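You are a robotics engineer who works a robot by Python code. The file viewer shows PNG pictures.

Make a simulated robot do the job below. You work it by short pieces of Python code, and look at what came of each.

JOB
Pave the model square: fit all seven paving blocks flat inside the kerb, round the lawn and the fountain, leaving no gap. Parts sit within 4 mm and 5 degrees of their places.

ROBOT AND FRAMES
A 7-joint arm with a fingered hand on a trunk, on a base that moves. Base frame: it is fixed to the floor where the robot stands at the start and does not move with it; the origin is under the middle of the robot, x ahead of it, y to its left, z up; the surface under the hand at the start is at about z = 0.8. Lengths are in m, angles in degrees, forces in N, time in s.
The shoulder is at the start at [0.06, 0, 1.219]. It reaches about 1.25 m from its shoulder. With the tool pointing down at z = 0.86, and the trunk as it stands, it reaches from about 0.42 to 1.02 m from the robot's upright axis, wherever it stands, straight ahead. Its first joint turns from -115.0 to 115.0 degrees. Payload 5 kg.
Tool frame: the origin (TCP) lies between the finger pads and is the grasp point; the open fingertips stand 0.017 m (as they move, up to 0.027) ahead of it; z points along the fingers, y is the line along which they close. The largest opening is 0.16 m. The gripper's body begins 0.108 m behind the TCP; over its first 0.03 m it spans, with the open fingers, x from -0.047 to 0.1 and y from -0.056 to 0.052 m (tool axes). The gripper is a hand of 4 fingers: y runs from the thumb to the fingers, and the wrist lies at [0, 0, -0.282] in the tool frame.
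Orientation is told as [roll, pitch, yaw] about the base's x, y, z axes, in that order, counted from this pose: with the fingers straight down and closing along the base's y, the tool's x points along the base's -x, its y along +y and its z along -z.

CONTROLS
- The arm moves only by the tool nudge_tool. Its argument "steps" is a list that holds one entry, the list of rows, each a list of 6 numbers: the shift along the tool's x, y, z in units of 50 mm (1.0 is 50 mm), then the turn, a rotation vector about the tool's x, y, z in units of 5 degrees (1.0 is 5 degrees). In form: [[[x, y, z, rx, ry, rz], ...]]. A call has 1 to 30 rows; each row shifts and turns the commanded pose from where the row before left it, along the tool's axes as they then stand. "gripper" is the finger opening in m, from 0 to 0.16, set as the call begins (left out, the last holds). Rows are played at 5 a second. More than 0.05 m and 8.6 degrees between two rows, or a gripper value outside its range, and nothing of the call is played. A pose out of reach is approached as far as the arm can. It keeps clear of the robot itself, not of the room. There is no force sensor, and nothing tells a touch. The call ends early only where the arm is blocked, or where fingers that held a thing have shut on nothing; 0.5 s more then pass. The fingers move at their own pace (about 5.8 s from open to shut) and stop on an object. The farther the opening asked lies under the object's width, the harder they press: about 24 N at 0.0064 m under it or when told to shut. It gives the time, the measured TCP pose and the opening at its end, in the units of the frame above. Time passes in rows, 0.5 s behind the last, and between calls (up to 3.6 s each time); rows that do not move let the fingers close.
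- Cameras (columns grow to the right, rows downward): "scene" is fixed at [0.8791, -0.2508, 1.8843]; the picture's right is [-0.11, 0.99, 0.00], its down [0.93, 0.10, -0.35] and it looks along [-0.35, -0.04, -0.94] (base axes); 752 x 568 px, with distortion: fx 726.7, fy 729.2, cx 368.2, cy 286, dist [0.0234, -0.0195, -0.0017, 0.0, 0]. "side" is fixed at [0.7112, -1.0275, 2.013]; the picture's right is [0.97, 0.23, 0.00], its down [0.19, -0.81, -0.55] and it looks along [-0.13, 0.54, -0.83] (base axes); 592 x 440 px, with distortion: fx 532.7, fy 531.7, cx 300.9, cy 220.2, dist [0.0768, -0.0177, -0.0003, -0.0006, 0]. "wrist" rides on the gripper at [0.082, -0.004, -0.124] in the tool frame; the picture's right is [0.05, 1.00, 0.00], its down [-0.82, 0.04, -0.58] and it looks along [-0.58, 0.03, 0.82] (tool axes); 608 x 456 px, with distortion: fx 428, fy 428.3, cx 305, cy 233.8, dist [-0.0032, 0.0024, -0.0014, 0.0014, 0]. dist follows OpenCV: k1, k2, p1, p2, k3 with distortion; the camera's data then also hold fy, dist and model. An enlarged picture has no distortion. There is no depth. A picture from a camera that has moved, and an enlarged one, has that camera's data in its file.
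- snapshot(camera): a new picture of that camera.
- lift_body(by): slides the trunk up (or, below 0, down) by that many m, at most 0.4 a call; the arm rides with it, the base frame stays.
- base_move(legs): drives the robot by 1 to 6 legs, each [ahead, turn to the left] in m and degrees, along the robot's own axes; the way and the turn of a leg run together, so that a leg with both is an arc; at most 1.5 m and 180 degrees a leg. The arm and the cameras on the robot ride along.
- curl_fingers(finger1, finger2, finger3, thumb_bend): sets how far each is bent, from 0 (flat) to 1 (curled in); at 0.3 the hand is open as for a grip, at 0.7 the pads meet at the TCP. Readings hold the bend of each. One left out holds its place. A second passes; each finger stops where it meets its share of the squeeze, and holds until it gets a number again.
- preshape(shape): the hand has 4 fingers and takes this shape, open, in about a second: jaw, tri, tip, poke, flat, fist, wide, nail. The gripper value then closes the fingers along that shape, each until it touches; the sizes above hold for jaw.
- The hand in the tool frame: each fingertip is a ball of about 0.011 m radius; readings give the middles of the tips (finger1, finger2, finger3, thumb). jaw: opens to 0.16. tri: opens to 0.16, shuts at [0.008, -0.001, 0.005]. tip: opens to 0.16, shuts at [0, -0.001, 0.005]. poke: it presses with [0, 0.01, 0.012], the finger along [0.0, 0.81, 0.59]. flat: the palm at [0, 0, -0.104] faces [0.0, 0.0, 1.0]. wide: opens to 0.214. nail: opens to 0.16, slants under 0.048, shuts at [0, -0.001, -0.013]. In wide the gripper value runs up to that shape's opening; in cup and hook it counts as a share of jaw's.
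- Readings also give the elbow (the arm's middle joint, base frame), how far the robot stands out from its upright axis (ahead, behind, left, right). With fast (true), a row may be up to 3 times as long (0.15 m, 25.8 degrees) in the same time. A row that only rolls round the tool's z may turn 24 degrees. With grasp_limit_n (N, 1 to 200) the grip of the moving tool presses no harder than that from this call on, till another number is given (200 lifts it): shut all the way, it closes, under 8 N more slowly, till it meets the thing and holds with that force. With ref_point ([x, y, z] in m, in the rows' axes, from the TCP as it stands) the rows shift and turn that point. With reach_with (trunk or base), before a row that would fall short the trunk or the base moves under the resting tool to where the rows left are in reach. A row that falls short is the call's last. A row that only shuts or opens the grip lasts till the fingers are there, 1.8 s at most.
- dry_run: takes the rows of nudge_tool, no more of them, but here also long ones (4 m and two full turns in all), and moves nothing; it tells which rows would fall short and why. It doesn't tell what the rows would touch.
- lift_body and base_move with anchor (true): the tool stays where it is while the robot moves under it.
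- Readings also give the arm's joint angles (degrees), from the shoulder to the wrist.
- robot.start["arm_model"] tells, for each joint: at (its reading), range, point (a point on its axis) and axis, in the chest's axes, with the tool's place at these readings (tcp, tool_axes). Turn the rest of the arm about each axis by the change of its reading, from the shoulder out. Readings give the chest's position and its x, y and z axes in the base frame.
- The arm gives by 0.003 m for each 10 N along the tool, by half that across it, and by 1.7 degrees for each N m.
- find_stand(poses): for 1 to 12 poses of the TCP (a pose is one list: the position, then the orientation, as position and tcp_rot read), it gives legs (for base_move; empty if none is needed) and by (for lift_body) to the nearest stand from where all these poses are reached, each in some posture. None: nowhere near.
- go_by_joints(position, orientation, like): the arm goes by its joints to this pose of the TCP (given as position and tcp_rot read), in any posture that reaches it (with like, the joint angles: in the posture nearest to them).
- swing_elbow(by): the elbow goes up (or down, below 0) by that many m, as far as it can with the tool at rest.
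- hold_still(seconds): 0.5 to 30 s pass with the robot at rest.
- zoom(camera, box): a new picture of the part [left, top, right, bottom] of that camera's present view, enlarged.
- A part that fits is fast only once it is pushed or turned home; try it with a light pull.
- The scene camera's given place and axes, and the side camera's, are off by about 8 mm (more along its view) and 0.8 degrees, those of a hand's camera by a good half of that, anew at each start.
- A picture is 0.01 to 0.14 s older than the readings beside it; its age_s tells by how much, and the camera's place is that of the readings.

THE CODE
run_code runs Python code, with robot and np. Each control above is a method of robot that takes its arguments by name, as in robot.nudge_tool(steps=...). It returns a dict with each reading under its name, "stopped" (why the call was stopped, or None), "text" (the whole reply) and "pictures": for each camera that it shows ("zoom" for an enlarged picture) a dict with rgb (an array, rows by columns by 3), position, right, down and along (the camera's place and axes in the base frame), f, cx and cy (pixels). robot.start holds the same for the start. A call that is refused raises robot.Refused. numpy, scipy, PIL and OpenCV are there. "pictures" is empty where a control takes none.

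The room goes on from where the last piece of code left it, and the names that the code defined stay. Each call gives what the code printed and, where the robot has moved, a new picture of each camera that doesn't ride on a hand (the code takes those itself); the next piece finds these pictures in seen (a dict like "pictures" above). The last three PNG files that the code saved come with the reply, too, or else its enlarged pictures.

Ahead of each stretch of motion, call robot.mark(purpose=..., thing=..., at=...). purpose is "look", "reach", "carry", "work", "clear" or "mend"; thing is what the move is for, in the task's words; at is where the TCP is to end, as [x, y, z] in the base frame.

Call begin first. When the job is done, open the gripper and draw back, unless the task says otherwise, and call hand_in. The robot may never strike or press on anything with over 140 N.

Request:
begin()

```text
The code runs in /workdir/runs/start0.
time: 0.0
position: [0.4004, -0.6174, 1.0775]
tcp_rot: [0.1, 0.0, 0.0]
width: 0.1602
shape: jaw
bend: [0.3, 0.3, 0.3, 0.3]
fingertips: [[0.0302, 0.09, 0.0065], [0.0003, 0.0893, 0.0077], [-0.0305, 0.0899, 0.0069], [-0.0004, -0.092, 0.004]]
joint angles: [85.6, 38.6, 35.3, 94.0, -25.9, 55.7, -131.4]
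elbow: [0.1115, -0.3355, 1.5846]
trunk travel left (down, up): [-0.574, 0.416]
robot x, y, heading: [0.0015, 0.0006, 0.0]
stands out: [0.468, 0.31, 0.35, 0.725]
chest position: [-0.0007, 0.0007, 1.2176]
chest axes: [[1.0, 0.0, 0.0], [0.0, 1.0, 0.0002], [0.0, -0.0002, 1.0]]
at 0 s; pictures: scene, side
```

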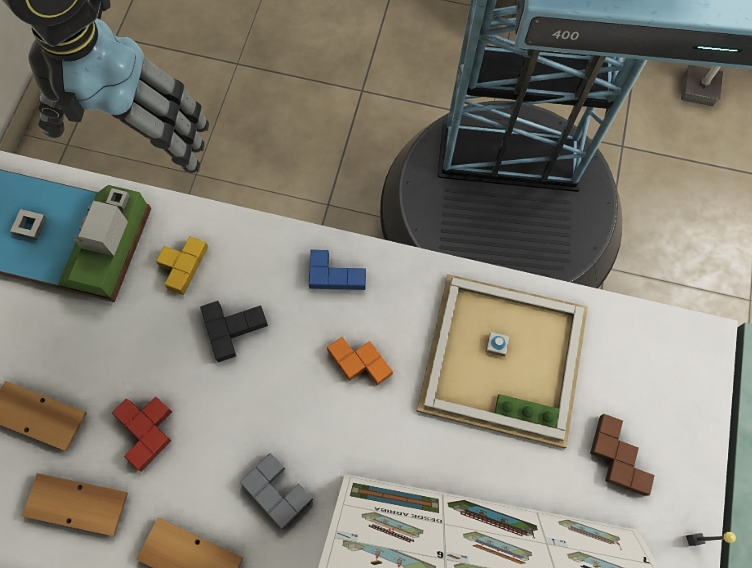

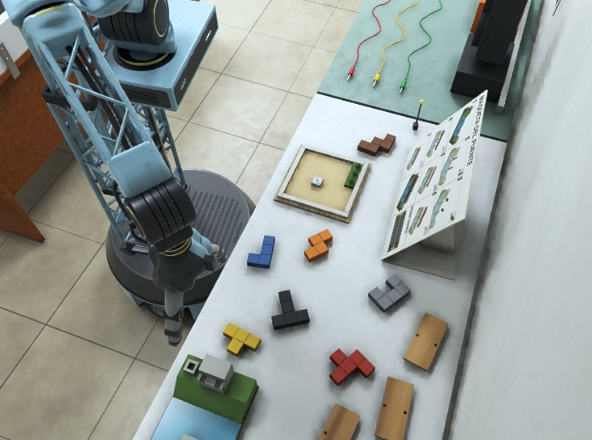

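```python
from PIL import Image
import cv2, json
print({k:(v if k not in('pictures',) else None) for k,v in robot.start.items()})
def Z(cam,box,name):
    r=robot.zoom(camera=cam,box=box)
    p=r['pictures']['zoom']
    Image.fromarray(p['rgb']).save(name+'.png')
    print(name,{k:(v if k!='rgb' else v.shape) for k,v in p.items()})
    return p
zt=Z('scene',[405,265,605,455],'zt')
zt2=Z('side',[265,130,385,230],'zt2')
for c in ['scene','side']:
    print({k:(v if k!='rgb' else v.shape) for k,v in robot.start['pictures'][c].items()})
```

```text
{'stopped': None, 'text': 'time: 0.0\nposition: [0.4004, -0.6174, 1.0775]\ntcp_rot: [0.1, 0.0, 0.0]\nwidth: 0.1602\nshape: jaw\nbend: [0.3, 0.3, 0.3, 0.3]\nfingertips: [[0.0302, 0.09, 0.0065], [0.0003, 0.0893, 0.0077], [-0.0305, 0.0899, 0.0069], [-0.0004, -0.092, 0.004]]\njoint angles: [85.6, 38.6, 35.3, 94.0, -25.9, 55.7, -131.4]\nelbow: [0.1115, -0.3355, 1.5846]\ntrunk travel left (down, up): [-0.574, 0.416]\nrobot x, y, heading: [0.0015, 0.0006, 0.0]\nstands out: [0.468, 0.31, 0.35, 0.725]\nchest position: [-0.0007, 0.0007, 1.2176]\nchest axes: [[1.0, 0.0, 0.0], [0.0, 1.0, 0.0002], [0.0, -0.0002, 1.0]]', 'time': 0.0, 'position': [0.4004, -0.6174, 1.0775], 'tcp_rot': [0.1, 0.0, 0.0], 'width': 0.1602, 'shape': 'jaw', 'bend': [0.3, 0.3, 0.3, 0.3], 'fingertips': [[0.0302, 0.09, 0.0065], [0.0003, 0.0893, 0.0077], [-0.0305, 0.0899, 0.0069], [-0.0004, -0.092, 0.004]], 'joint angles': [85.6, 38.6, 35.3, 94.0, -25.9, 55.7, -131.4], 'elbow': [0.1115, -0.3355, 1.5846], 'trunk travel left (down, up)': [-0.574, 0.416], 'robot x, y, heading': [0.0015, 0.0006, 0.0], 'stands out': [0.468, 0.31, 0.35, 0.725], 'chest position': [-0.0007, 0.0007, 1.2176], 'chest axes': [[1.0, 0.0, 0.0], [0.0, 1.0, 0.0002], [0.0, -0.0002, 1.0]], 'pictures': None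, 'arm_model': {'at': [85.63, 38.59, 35.29, 94.01, -25.87, 55.73, -131.39], 'range': [[-112.0, 112.0], [-18.0, 155.0], [-147.0, 147.0], [2.0, 147.0], [-164.0, 164.0], [-115.0, 115.0], [-172.0, 172.0]], 'point': [[0.06, 0.0002, -0.0999], [0.06, 0.0003, 0.0001], [0.0671, -0.0929, 0.1172], [0.1107, -0.3357, 0.3684], [0.206, -0.445, 0.3176], [0.4002, -0.6165, 0.1414], [0.4003, -0.6166, 0.0714]], 'axis': [[0.0, -0.0002, -1.0], [0.9971, 0.0762, 0.0], [0.0475, -0.6217, 0.7818], [0.7794, 0.5126, 0.3603], [0.6199, -0.5473, -0.5623], [0.6616, 0.7499, -0.0006], [0.0003, -0.0011, -1.0]], 'slides': [False, False, False, False, False, False, False], 'tcp': [0.4003, -0.6168, -0.1403], 'tool_axes': [[-1.0, 0.0004, -0.0003], [0.0004, 1.0, -0.0011], [0.0003, -0.0011, -1.0]]}}
zt {'position': array([ 0.8791, -0.2508,  1.8843]), 'right': array([-0.1109,  0.9938,  0.    ]), 'down': array([ 0.9299,  0.1038, -0.3529]), 'along': array([-0.3507, -0.0391, -0.9357]), 'f': 2177.3, 'cx': -33.2, 'cy': 62.6, 'age_s': 0.104, 'rgb': (567, 752, 3)}
zt2 {'position': array([ 0.7112, -1.0275,  2.013 ]), 'right': array([0.9726, 0.2323, 0.    ]), 'down': array([ 0.1933, -0.8093, -0.5547]), 'along': array([-0.1288,  0.5395, -0.8321]), 'f': 2365.9, 'cx': 189.1, 'cy': 400.2, 'age_s': 0.139, 'rgb': (444, 592, 3)}
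{'position': array([ 0.8791, -0.2508,  1.8843]), 'right': array([-0.1109,  0.9938,  0.    ]), 'down': array([ 0.9299,  0.1038, -0.3529]), 'along': array([-0.3507, -0.0391, -0.9357]), 'f': 726.7, 'cx': 368.2, 'cy': 286.0, 'fy': 729.2, 'dist': array([ 0.0234, -0.0195, -0.0017,  0.    ,  0.    ]), 'model': 'radial', 'age_s': 0.104, 'rgb': (568, 752, 3)}
{'position': array([ 0.7112, -1.0275,  2.013 ]), 'right': array([0.9726, 0.2323, 0.    ]), 'down': array([ 0.1933, -0.8093, -0.5547]), 'along': array([-0.1288,  0.5395, -0.8321]), 'f': 532.7, 'cx': 300.9, 'cy': 220.2, 'fy': 531.7, 'dist': array([ 0.0768, -0.0177, -0.0003, -0.0006,  0.    ]), 'model': 'radial', 'age_s': 0.139, 'rgb': (440, 592, 3)}
at 0 s; pictures: zt.png, zt2.png
```

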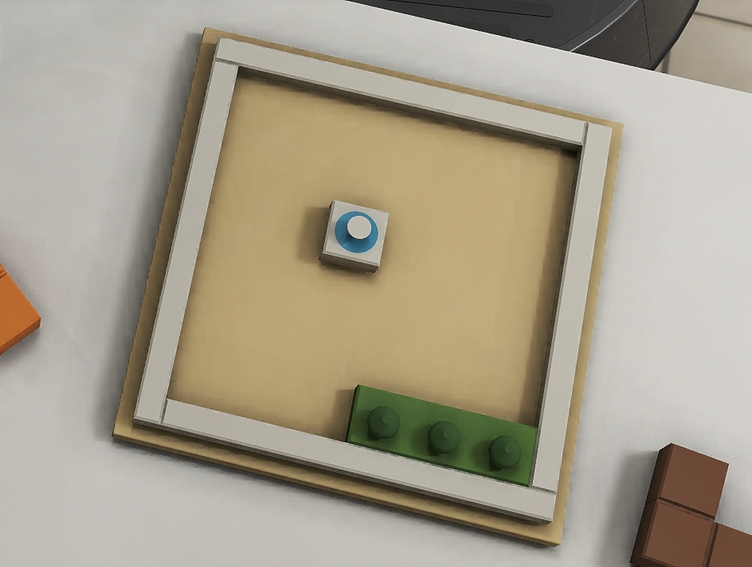

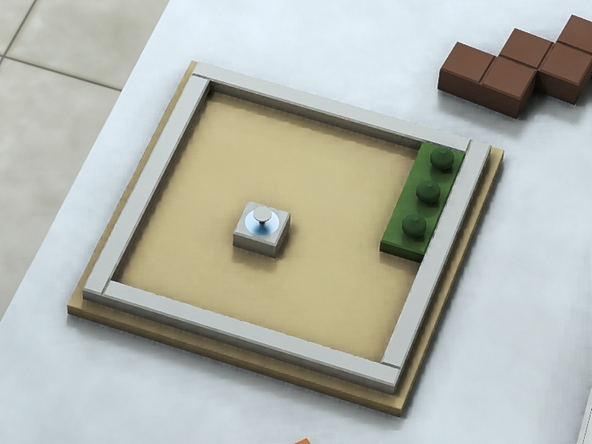

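```python
def Z(cam,box,name,pr=False):
    r=robot.zoom(camera=cam,box=box)
    p=r['pictures']['zoom']
    Image.fromarray(p['rgb']).save(name+'.png')
    if pr: print(name,{k:(v if k!='rgb' else v.shape) for k,v in p.items()})
    return p
cs={'yellow':(183,264),'blue':(337,271),'black':(233,331),'orange':(360,361),'red':(142,433),'grey':(277,491),'brown':(622,455)}
cd={'yellow':(241,338),'blue':(262,252),'black':(290,311),'orange':(318,246),'red':(351,366),'grey':(389,293),'brown':(377,145)}
zs={};zd={}
for k,(u,v) in cs.items():
    zs[k]=Z('scene',[u-63,v-47,u+63,v+48],'s_'+k)
for k,(u,v) in cd.items():
    zd[k]=Z('side',[u-48,v-36,u+48,v+36],'d_'+k)
def mosaic(ims,n,name):
    h=max(i.shape[0] for i in ims);w=max(i.shape[1] for i in ims)
    R=(len(ims)+n-1)//n
    M=np.zeros((R*h,n*w,3),np.uint8)
    for i,im in enumerate(ims):
        M[(i//n)*h:(i//n)*h+im.shape[0],(i%n)*w:(i%n)*w+im.shape[1]]=im
    Image.fromarray(M).save(name+'.png')
ks=list(cs)
mosaic([zs[k]['rgb'] for k in ks[:4]],2,'m1')
mosaic([zs[k]['rgb'] for k in ks[4:]],2,'m2')
mosaic([zd[k]['rgb'] for k in ks],3,'m3')
```

```text
at 0 s; pictures: m1.png, m2.png, m3.png
```

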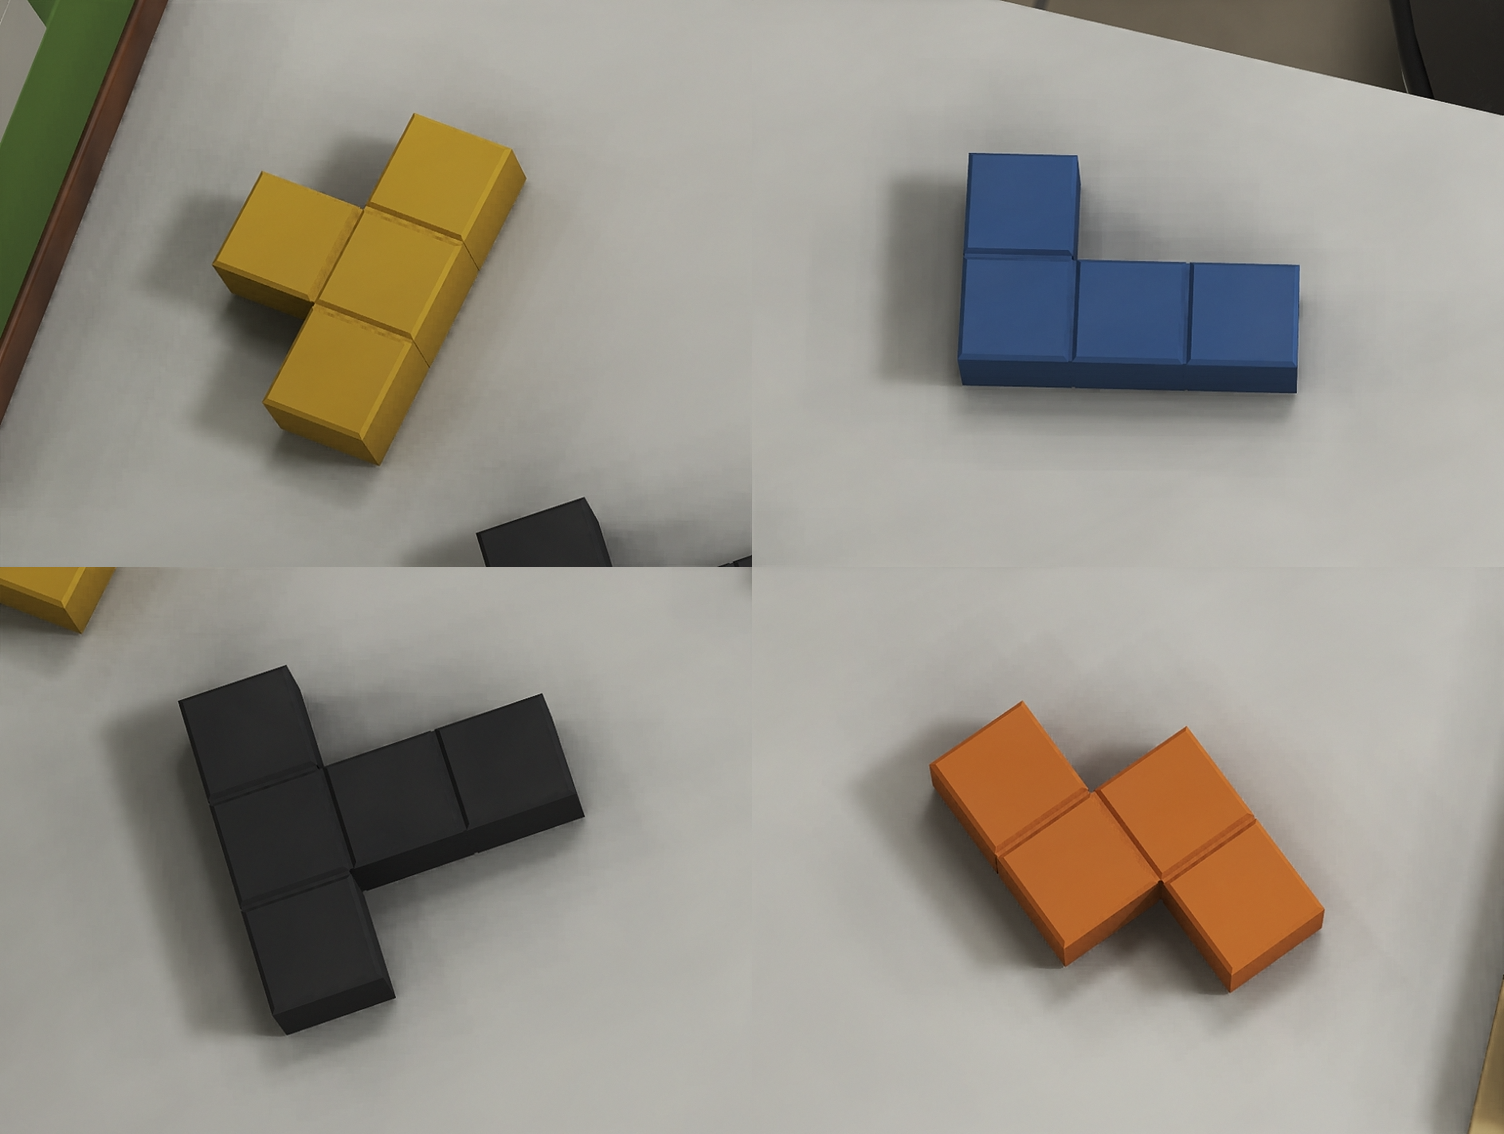

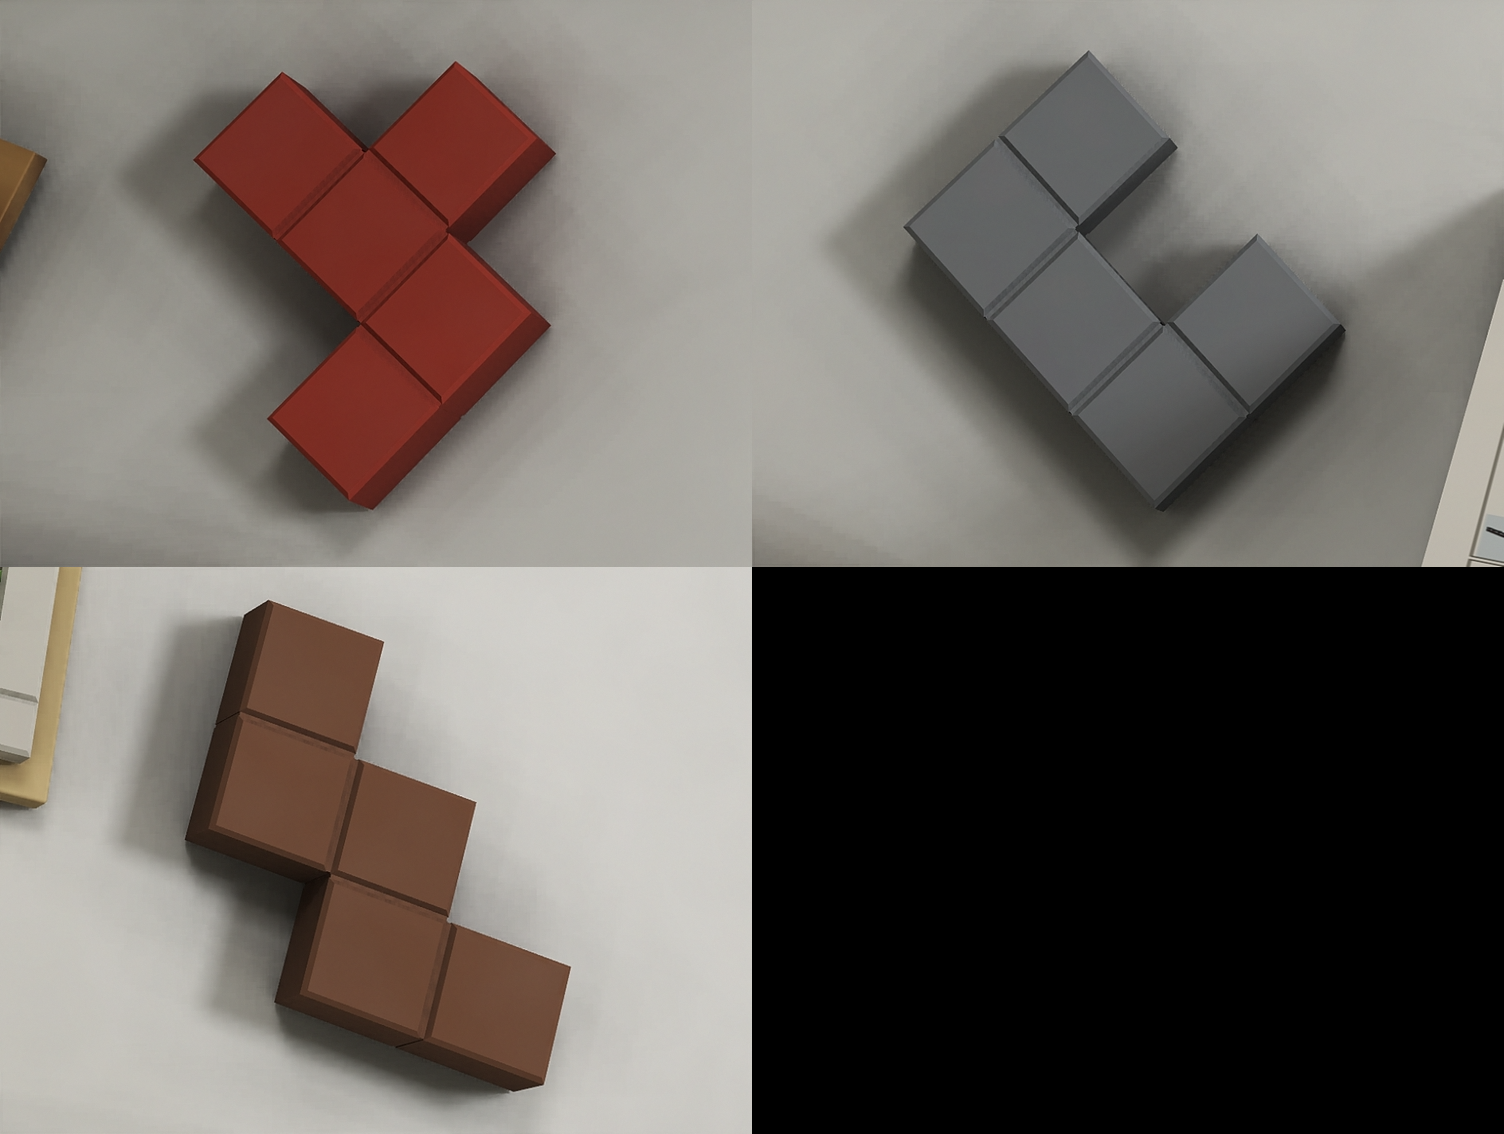

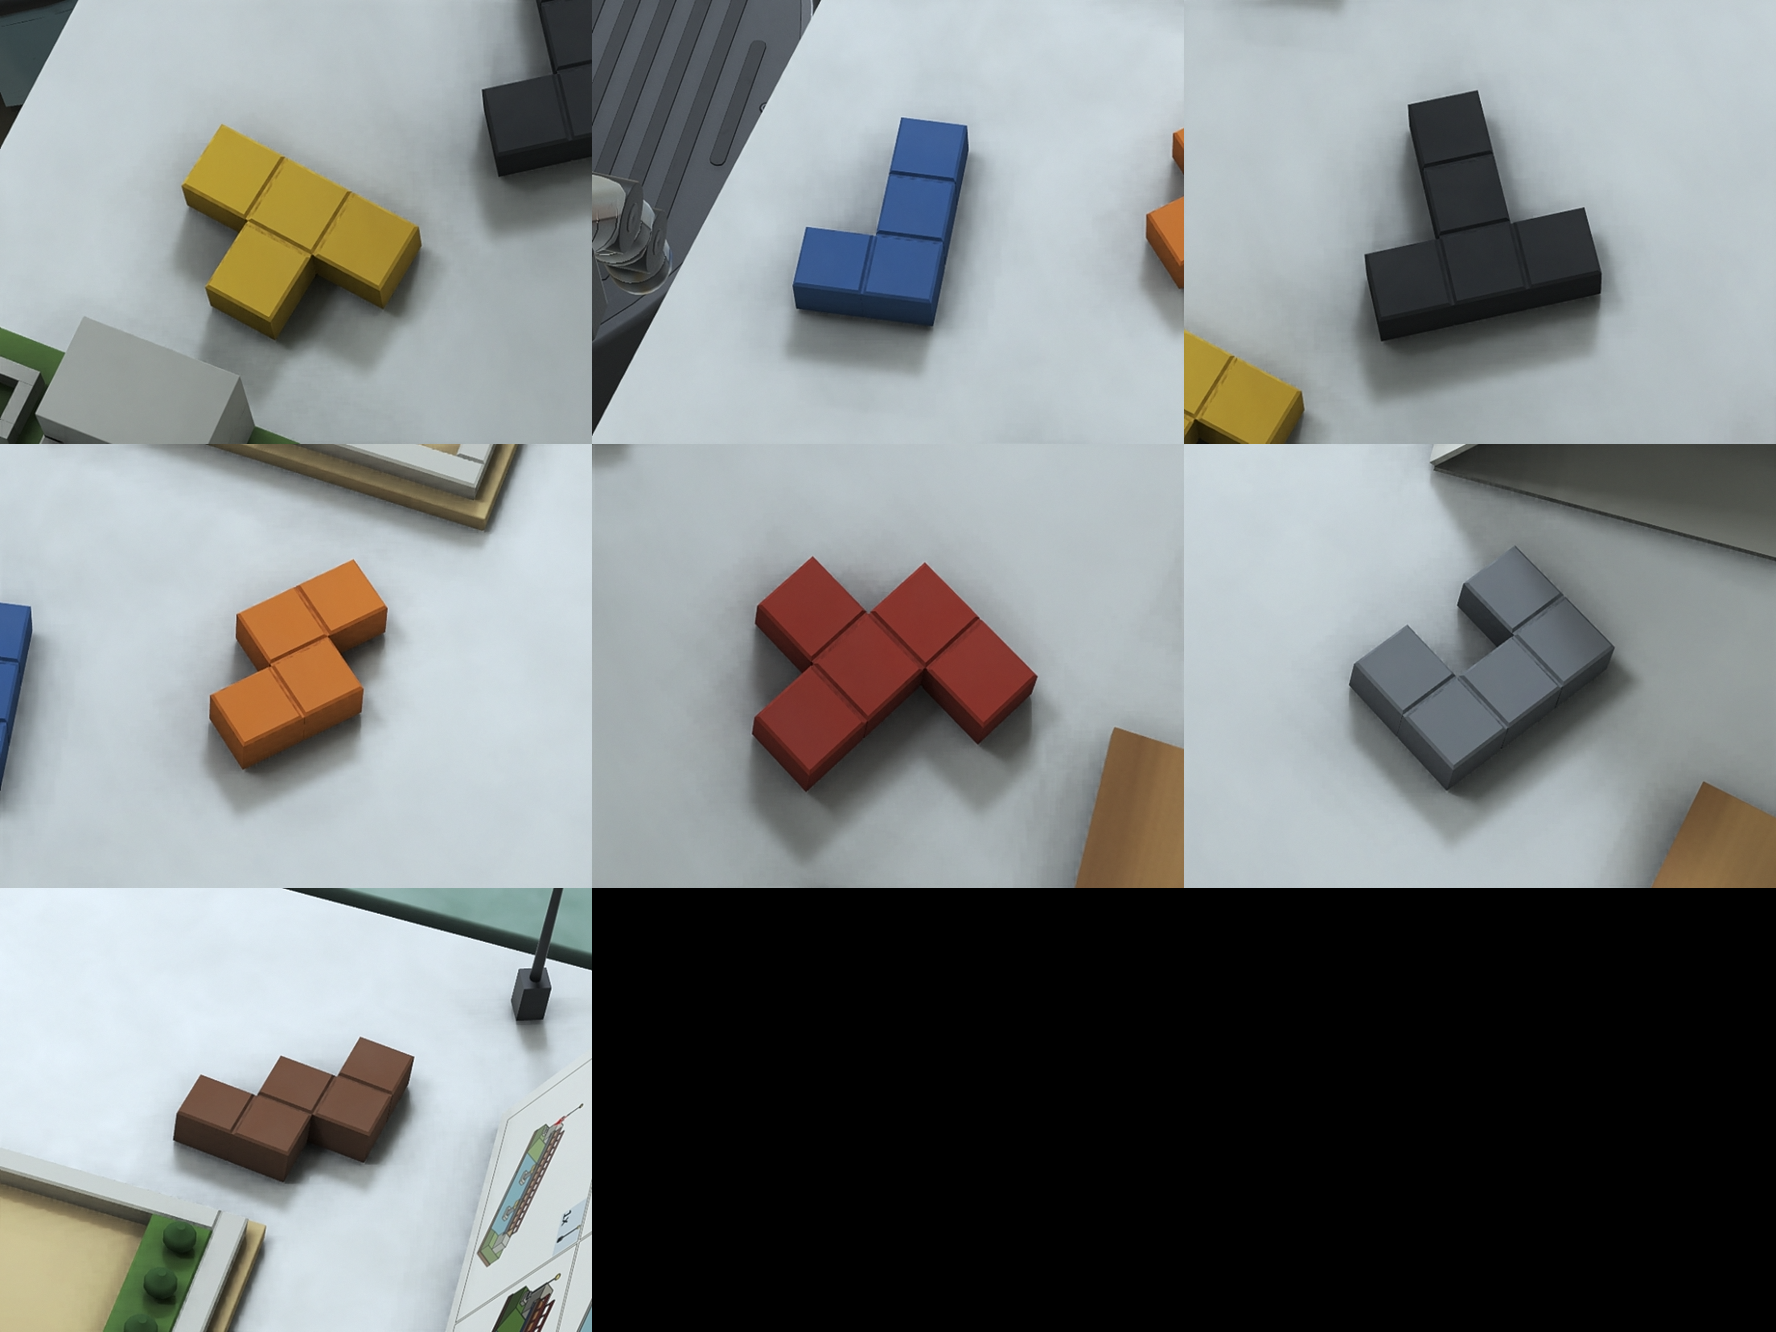

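```python
shp={'yellow':[(1,0),(1,1),(1,2),(0,1)],'blue':[(0,0),(0,1),(1,1),(2,1)],'black':[(0,0),(0,1),(0,2),(1,1),(2,1)],
'orange':[(0,0),(0,1),(1,1),(1,2)],'red':[(0,0),(0,1),(1,1),(0,2),(-1,2)],'grey':[(1,0),(0,0),(0,1),(0,2),(1,2)],'brown':[(0,0),(0,1),(1,1),(1,2),(2,2)]}
# convert (col,row) -> (X=row,Y=col), which is right handed seen from above
shp={k:[(r,c) for c,r in v] for k,v in shp.items()}
blocked={(2,2),(5,3),(5,4),(5,5)}
def rot(c,k):
    x,y=c
    for _ in range(k%4): x,y=-y,x
    return (x,y)
def solve(flip=False):
    pl={}
    for n,s in shp.items():
        L={}
        for fl in ([0,1] if flip else [0]):
          for k in range(4):
            cc=[rot((c[0],-c[1]) if fl else c,k) for c in s]
            for dx in range(-4,10):
                for dy in range(-4,10):
                    q=frozenset((x+dx,y+dy) for x,y in cc)
                    if all(0<=x<6 and 0<=y<6 and (x,y) not in blocked for x,y in q) and q not in L: L[q]=(k,dx,dy,fl)
        pl[n]=L
    sols=[]
    def rec(free,left,cur):
        if not left: sols.append(dict(cur));return
        c=min(free)
        for n in left:
            for q,v in pl[n].items():
                if c in q and q<=free:
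                    rec(free-q,[m for m in left if m!=n],cur+[(n,(q,v))])
    rec(frozenset((x,y) for x in range(6) for y in range(6))-blocked,list(shp),[])
    return sols
sols=solve()
ch={'yellow':'Y','blue':'B','black':'K','orange':'O','red':'R','grey':'G','brown':'W'}
for s in sols:
    g=[['.']*6 for _ in range(6)]
    for n,(q,v) in s.items():
        for x,y in q:g[x][y]=ch[n]
    print('\n'.join(' '.join(r) for r in g));print({n:v for n,(q,v) in s.items()})
print(len(solve(True)))
def ray(p,u,v):
    d=p['along']+p['right']*(u-p['cx'])/p['f']+p['down']*(v-p['cy'])/p['f']
    return p['position'],d/np.linalg.norm(d)
def onz(p,u,v,z):
    o,d=ray(p,u,v);return o+d*(z-o[2])/d[2]
def tri(a,b):
    (o1,d1),(o2,d2)=a,b
    t=np.linalg.lstsq(np.c_[d1,-d2],o2-o1,rcond=None)[0]
    P1,P2=o1+t[0]*d1,o2+t[1]*d2
    return (P1+P2)/2,np.linalg.norm(P1-P2)
np.set_printoptions(precision=4,suppress=True,linewidth=160)
for a,b in [((239,66),(211,80)),((581,146),(211,80)),((239,66),(108,280)),((168,399),(386,362)),((532,485),(465,150)),((112,435),(403,406)),((623,123),(193,61)),((204,28),(67,305)),((359,227),(262,213))]:
    print(a,b,tri(ray(zt,*a),ray(zt2,*b)))
```

```text
B B W W O O
B W W O O K
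B W . K K K
G G R R Y K
G R R Y Y Y
G G R . . .
{'blue': (3, 0, 1, 0), 'brown': (3, 0, 3, 0), 'orange': (1, 1, 3, 0), 'black': (2, 3, 5, 0), 'grey': (0, 3, 0, 0), 'red': (2, 5, 2, 0), 'yellow': (3, 3, 5, 0)}
1
(239, 66) (211, 80) (array([ 0.5277, -0.1681,  1.007 ]), np.float64(0.021451018335250687))
(581, 146) (211, 80) (array([0.4737, 0.0358, 0.7761]), np.float64(0.0020196129213696295))
(239, 66) (108, 280) (array([ 0.4489, -0.1497,  0.7795]), np.float64(0.0032475078447656504))
(168, 399) (386, 362) (array([ 0.6363, -0.174 ,  0.7839]), np.float64(0.0026229497618986313))
(532, 485) (465, 150) (array([0.6567, 0.0137, 0.7767]), np.float64(0.005740240359373879))
(112, 435) (403, 406) (array([ 0.6544, -0.2   ,  0.7764]), np.float64(0.006586951034863805))
(623, 123) (193, 61) (array([0.4542, 0.0614, 0.7636]), np.float64(0.00034257976273318984))
(204, 28) (67, 305) (array([ 0.4262, -0.1697,  0.7718]), np.float64(0.0025431374759597707))
(359, 227) (262, 213) (array([ 0.5362, -0.0826,  0.7922]), np.float64(0.003734220579910912))
at 0 s; pictures: none, as the robot has not moved
```

```python
zq=[Z('scene',[u-63,v-47,u+63,v+48],'q%d'%i) for i,(u,v) in enumerate([(475,315),(550,335),(460,390),(540,408)])]
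zq2=[Z('side',[u-48,v-36,u+48,v+36],'r%d'%i) for i,(u,v) in enumerate([(315,175),(335,190)])]
w0=robot.snapshot(camera='wrist')['pictures']['wrist']
mosaic([p['rgb'] for p in zq],2,'m1')
mosaic([cv2.resize(p['rgb'],None,fx=1.5,fy=1.5,interpolation=cv2.INTER_CUBIC) for p in zq2],2,'m2')
Image.fromarray(w0['rgb']).save('w0.png')
print({k:(v if k!='rgb' else v.shape) for k,v in w0.items()})
```

```text
{'position': array([ 0.3179, -0.6215,  1.2025]), 'right': array([-0.051 ,  0.9987, -0.0013]), 'down': array([0.8151, 0.0424, 0.5778]), 'along': array([ 0.5772,  0.0284, -0.8162]), 'f': 428.0, 'cx': 305.0, 'cy': 233.8, 'fy': 428.3, 'dist': array([-0.0032,  0.0024, -0.0014,  0.0014,  0.    ]), 'model': 'radial', 'age_s': 0.108, 'rgb': (456, 608, 3)}
at 0 s; pictures: m1.png, m2.png, w0.png
```

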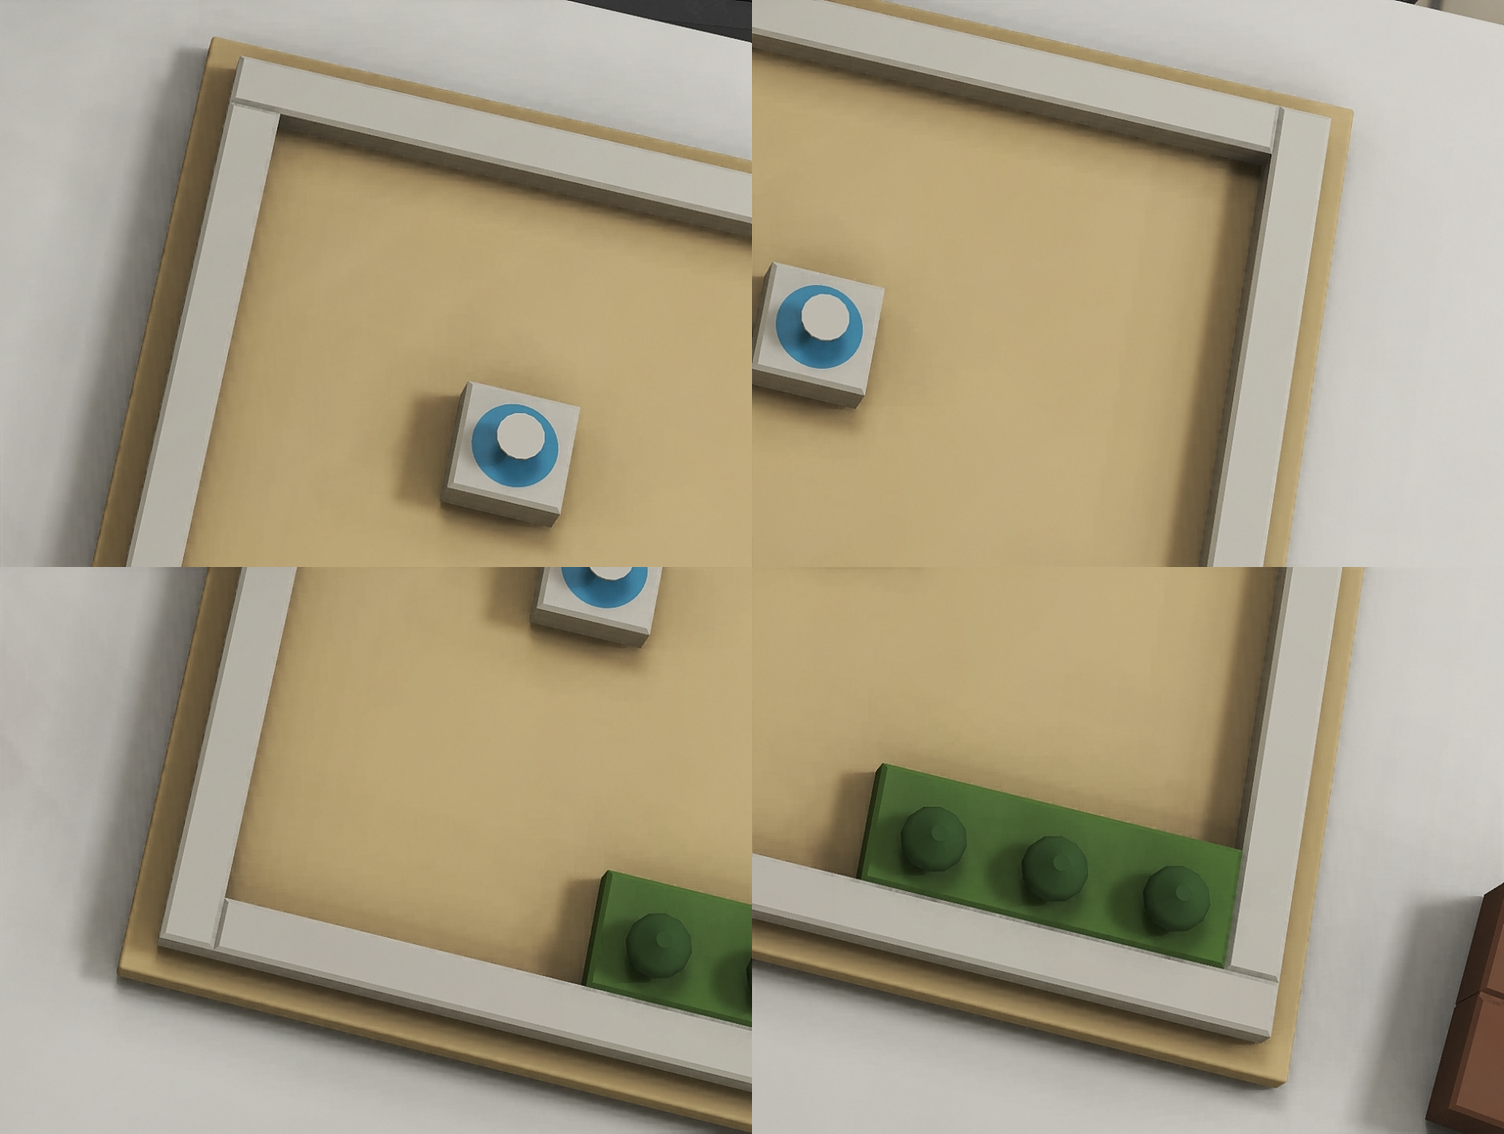

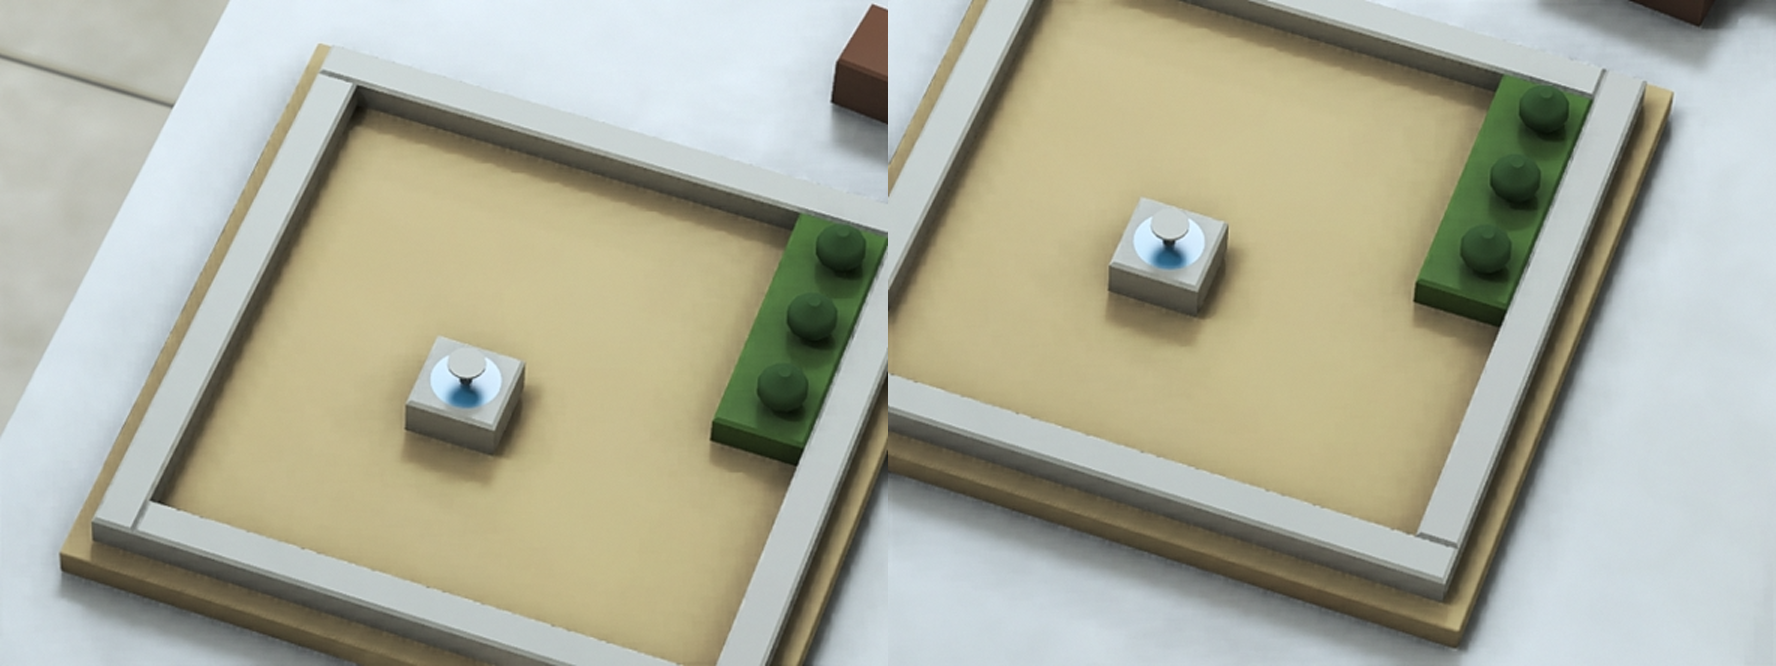

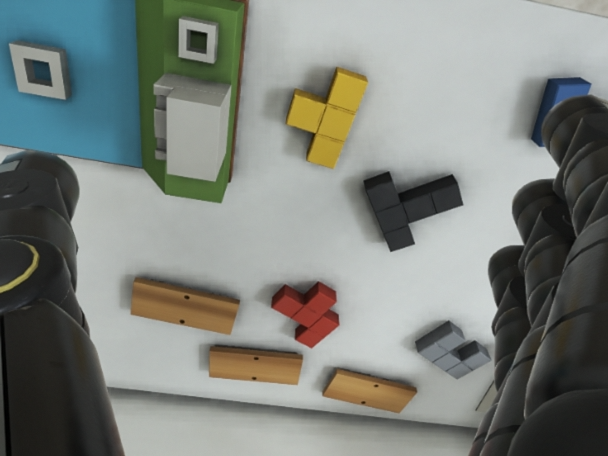

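```python
cw={'yellow':(328,117,70),'black':(413,210,62),'red':(306,313,51),'grey':(453,349,51)}
zw={k:Z('wrist',[u-s,v-int(s*.75),u+s,v+int(s*.75)],'w_'+k) for k,(u,v,s) in cw.items()}
mosaic([cv2.resize(p['rgb'],None,fx=1.5,fy=1.5,interpolation=cv2.INTER_CUBIC) for p in zw.values()],2,'m1')
h1=Z('scene',[0,0,260,196],'h1');h2=Z('side',[100,190,300,360],'h2')
```

```text
at 0 s; pictures: m1.png, h1.png, h2.png
```

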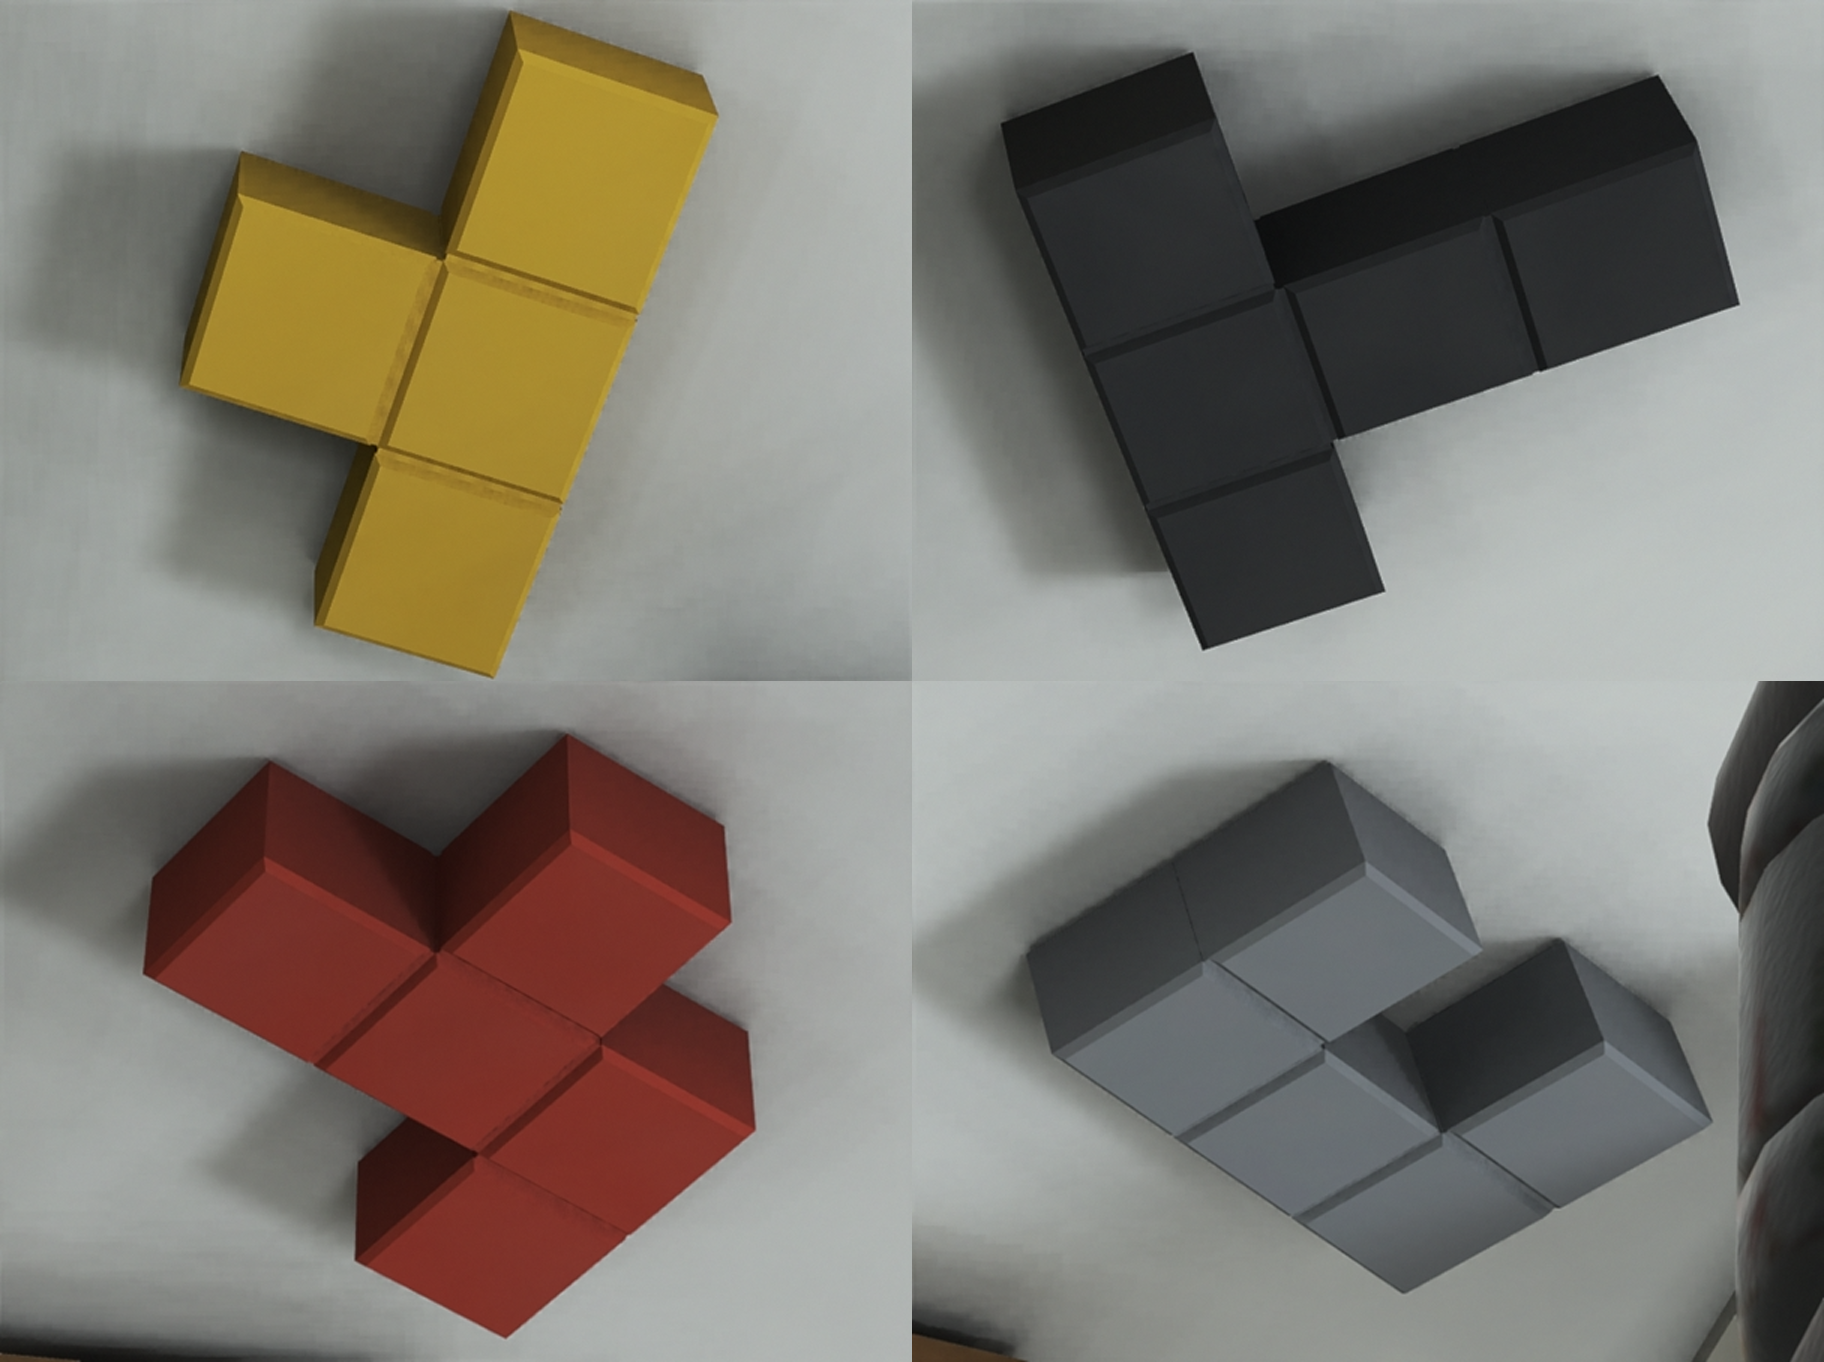

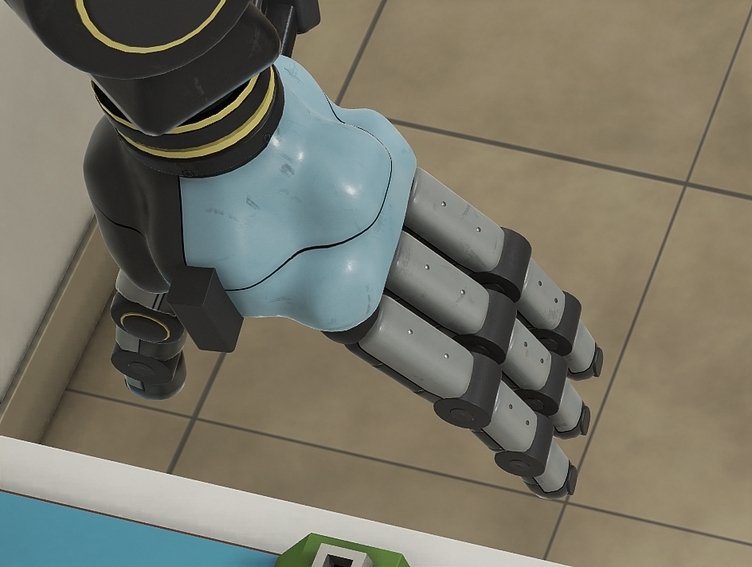

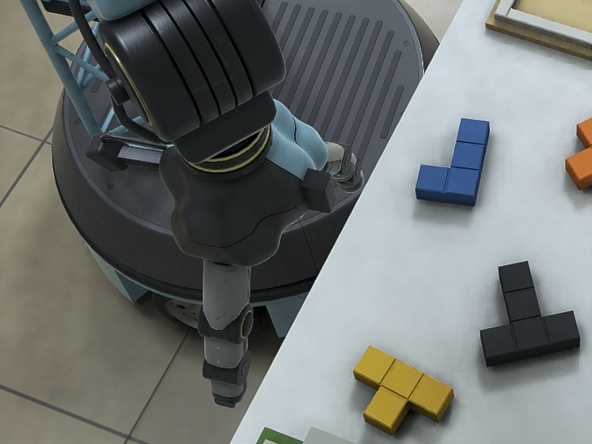

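```python
from scipy.optimize import least_squares
from scipy.spatial.transform import Rotation as Rot
from scipy.ndimage import map_coordinates, gaussian_filter
ps={'yellow':[(440,180),(390,272),(340,368),(289,236)],'blue':[(1022,204),(1018,307),(1131,310),(1244,313)],
'black':[(249,733),(281,835),(313,940),(394,798),(506,761)],'orange':[(1010,776),(1080,868),(1175,802),(1243,896)],
'red':[(279,154),(362,235),(453,143),(447,319),(355,411)],'grey':[(1085,137),(992,227),(1075,320),(1160,413),(1254,322)],
'brown':[(313,676),(284,791),(404,835),(375,955),(498,1000)]}
pd_={'yellow':[(234,170),(298,205),(366,240),(261,268)],'blue':[(835,259),(904,267),(917,206),(930,148)],
'black':[(1407,277),(1480,261),(1555,247),(1466,194),(1450,127)],'orange':[(257,704),(317,676),(283,624),(343,597)],
'red':[(810,718),(868,665),(811,608),(924,613),(981,672)],'grey':[(1404,668),(1455,721),(1510,681),(1564,641),(1513,589)],
'brown':[(215,1102),(272,1122),(296,1083),(352,1102),(376,1063)]}
pw={'yellow':[(582,185),(507,383),(437,568),(312,325)],'black':[(1148,240),(1209,400),(1268,552),(1412,330),(1617,260)],
'red':[(290,965),(458,1058),(586,940),(620,1143),(490,1250)],'grey':[(1345,955),(1190,1050),(1310,1135),(1424,1215),(1580,1128)]}
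ptobs=[]
for k in ps: ptobs.append((zs[k],'scene',k,np.array(ps[k])%[752,567]))
for k in pd_: ptobs.append((zd[k],'side',k,np.array(pd_[k])%[592,444]))
for k in pw: ptobs.append((zw[k],'wrist',k,(np.array(pw[k])%[912,681])/1.5))
for p,c,_,_ in ptobs: p['cam']=c
for p in zq+[zt,h1]: p['cam']='scene'
for p in zq2+[zt2,h2]: p['cam']='side'
# parameters in mm / degrees
P={'scene':np.zeros(6),'side':np.zeros(6),'wrist':np.zeros(6),'z0':np.array([762.]),'blk':np.array([31.,0.5,20.,1.5,1.5])}
prior={'scene':(np.zeros(6),np.array([5,5,9,.5,.5,.5])),'side':(np.zeros(6),np.array([5,5,9,.5,.5,.5])),'wrist':(np.zeros(6),np.array([2.7,2.7,5,.28,.28,.28])),
 'blk':(np.array([31.,0.5,20.,1.5,1.5]),np.array([3,1,5,.5,.5]))}
def Rz2(a):
    a=np.radians(a);return np.array([[np.cos(a),-np.sin(a)],[np.sin(a),np.cos(a)]])
def Rz3(a):
    M=np.eye(3);M[:2,:2]=Rz2(a);return M
def rv(v): return cv2.Rodrigues(np.radians(np.asarray(v,float)))[0]
def campose(p,P):
    if 'R0' not in p:
        U,_,Vt=np.linalg.svd(np.c_[p['right'],p['down'],p['along']]);p['R0']=U@Vt
    R=p['R0'];d=P[p['cam']]
    if p.get('vk') in P: d=d+P[p['vk']]
    return p['position']*1000+R@d[:3],R@rv(d[3:])
def proj(p,P,X,cp=None):
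    o,R=cp or campose(p,P);Y=(X-o)@R
    x=Y[...,:2]/Y[...,2:]
    if 'dist' in p:
        k1,k2,p1,p2,k3=p['dist'];a,b=x[...,0],x[...,1];r2=a*a+b*b;s=1+k1*r2+k2*r2*r2
        x=np.stack([a*s+2*p1*a*b+p2*(r2+2*a*a),b*s+p1*(r2+2*b*b)+2*p2*a*b],-1)
    return x*[p['f'],p.get('fy',p['f'])]+[p['cx'],p['cy']]
def back(p,u,v,z):
    o,R=campose(p,P);d=R@np.array([(u-p['cx'])/p['f'],(v-p['cy'])/p.get('fy',p['f']),1]);return o+d*(z-o[2])/d[2]
def ray2(p,u,v):
    o,R=campose(p,P);d=R@np.array([(u-p['cx'])/p['f'],(v-p['cy'])/p.get('fy',p['f']),1]);return o,d/np.linalg.norm(d)
def rigid2(a,b):
    a=np.array(a,float);b=np.array(b,float);A=a-a.mean(0);B=b-b.mean(0)
    th=np.degrees(np.arctan2((A[:,0]*B[:,1]-A[:,1]*B[:,0]).sum(),(A*B).sum()))
    return np.r_[b.mean(0)-Rz2(th)@a.mean(0),th]
for p,c,k,uv in ptobs[:7]:
    P[k]=rigid2(np.array(shp[k])*31,[back(p,u,v,782)[:2] for u,v in uv])
def fit(resf,keys,loss='linear',fs=1.0,nfev=30):
    sz=[len(P[k]) for k in keys];ix=np.r_[0,np.cumsum(sz)]
    def un(x):
        Q=dict(P)
        for i,k in enumerate(keys):Q[k]=x[ix[i]:ix[i+1]]
        return Q
    def f(x):
        Q=un(x);r=resf(Q)
        if loss!='linear': r=np.sign(r)*fs*np.sqrt(np.log1p((r/fs)**2))
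        return np.concatenate([r]+[(Q[k]-prior[k][0])/prior[k][1] for k in keys if k in prior])
    x0=np.concatenate([P[k] for k in keys]).astype(float)
    s=least_squares(lambda d:f(x0+d),np.zeros(len(x0)),method='lm',diff_step=None,max_nfev=nfev*(len(x0)+1))
    P.update(un(x0+s.x))
    C=np.linalg.pinv(s.jac.T@s.jac);sd=np.sqrt(np.diag(C))
    return {k:sd[ix[i]:ix[i+1]] for i,k in enumerate(keys)}
def ptres(Q):
    out=[]
    for p,c,k,uv in ptobs:
        xy=np.array(shp[k])*Q['blk'][0]@Rz2(Q[k][2]).T+Q[k][:2]
        out.append((proj(p,Q,np.c_[xy,np.full(len(xy),Q['z0'][0]+Q['blk'][2])])-uv).ravel()/1.5)
    return np.concatenate(out)
sd=fit(ptres,list(P))
for k in P:print(k,P[k],sd[k])
print(np.std(ptres(P))*1.5)
```

```text
scene [-2.9824 -2.1054  6.3922  0.0389  0.2096 -0.1669] [3.63   3.9432 5.5094 0.1559 0.1487 0.1966]
side [ 2.375  -6.0899 -7.8575  0.2247  0.2    -0.0091] [3.5899 3.3224 6.3241 0.1106 0.1472 0.1823]
wrist [-0.2772 -0.5268  3.9819 -0.2003 -0.1739 -0.0459] [2.3883 2.5787 3.3985 0.1175 0.1369 0.1715]
z0 [791.4747] [6.898]
blk [29.9057  0.5    20.0001  1.5     1.5   ] [0.2025 1.     5.     0.5    0.5   ]
yellow [ 431.2632 -608.2077  -14.84  ] [2.6326 2.3779 0.338 ]
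blue [ 435.705  -377.322     5.2039] [2.8101 2.7667 0.4179]
black [ 543.2487 -530.2559   26.3651] [2.7505 2.4091 0.2882]
orange [ 579.9263 -325.3883   41.9715] [3.0235 2.9539 0.4228]
red [ 710.3693 -626.1397   55.1811] [3.1863 2.5279 0.2847]
grey [ 787.7726 -422.6483   50.9083] [3.6028 2.7935 0.281 ]
brown [650.5304  83.1777 -14.1094] [3.9342 5.1812 0.3436]
0.8799962368089205
at 0 s; pictures: none, as the robot has not moved
```

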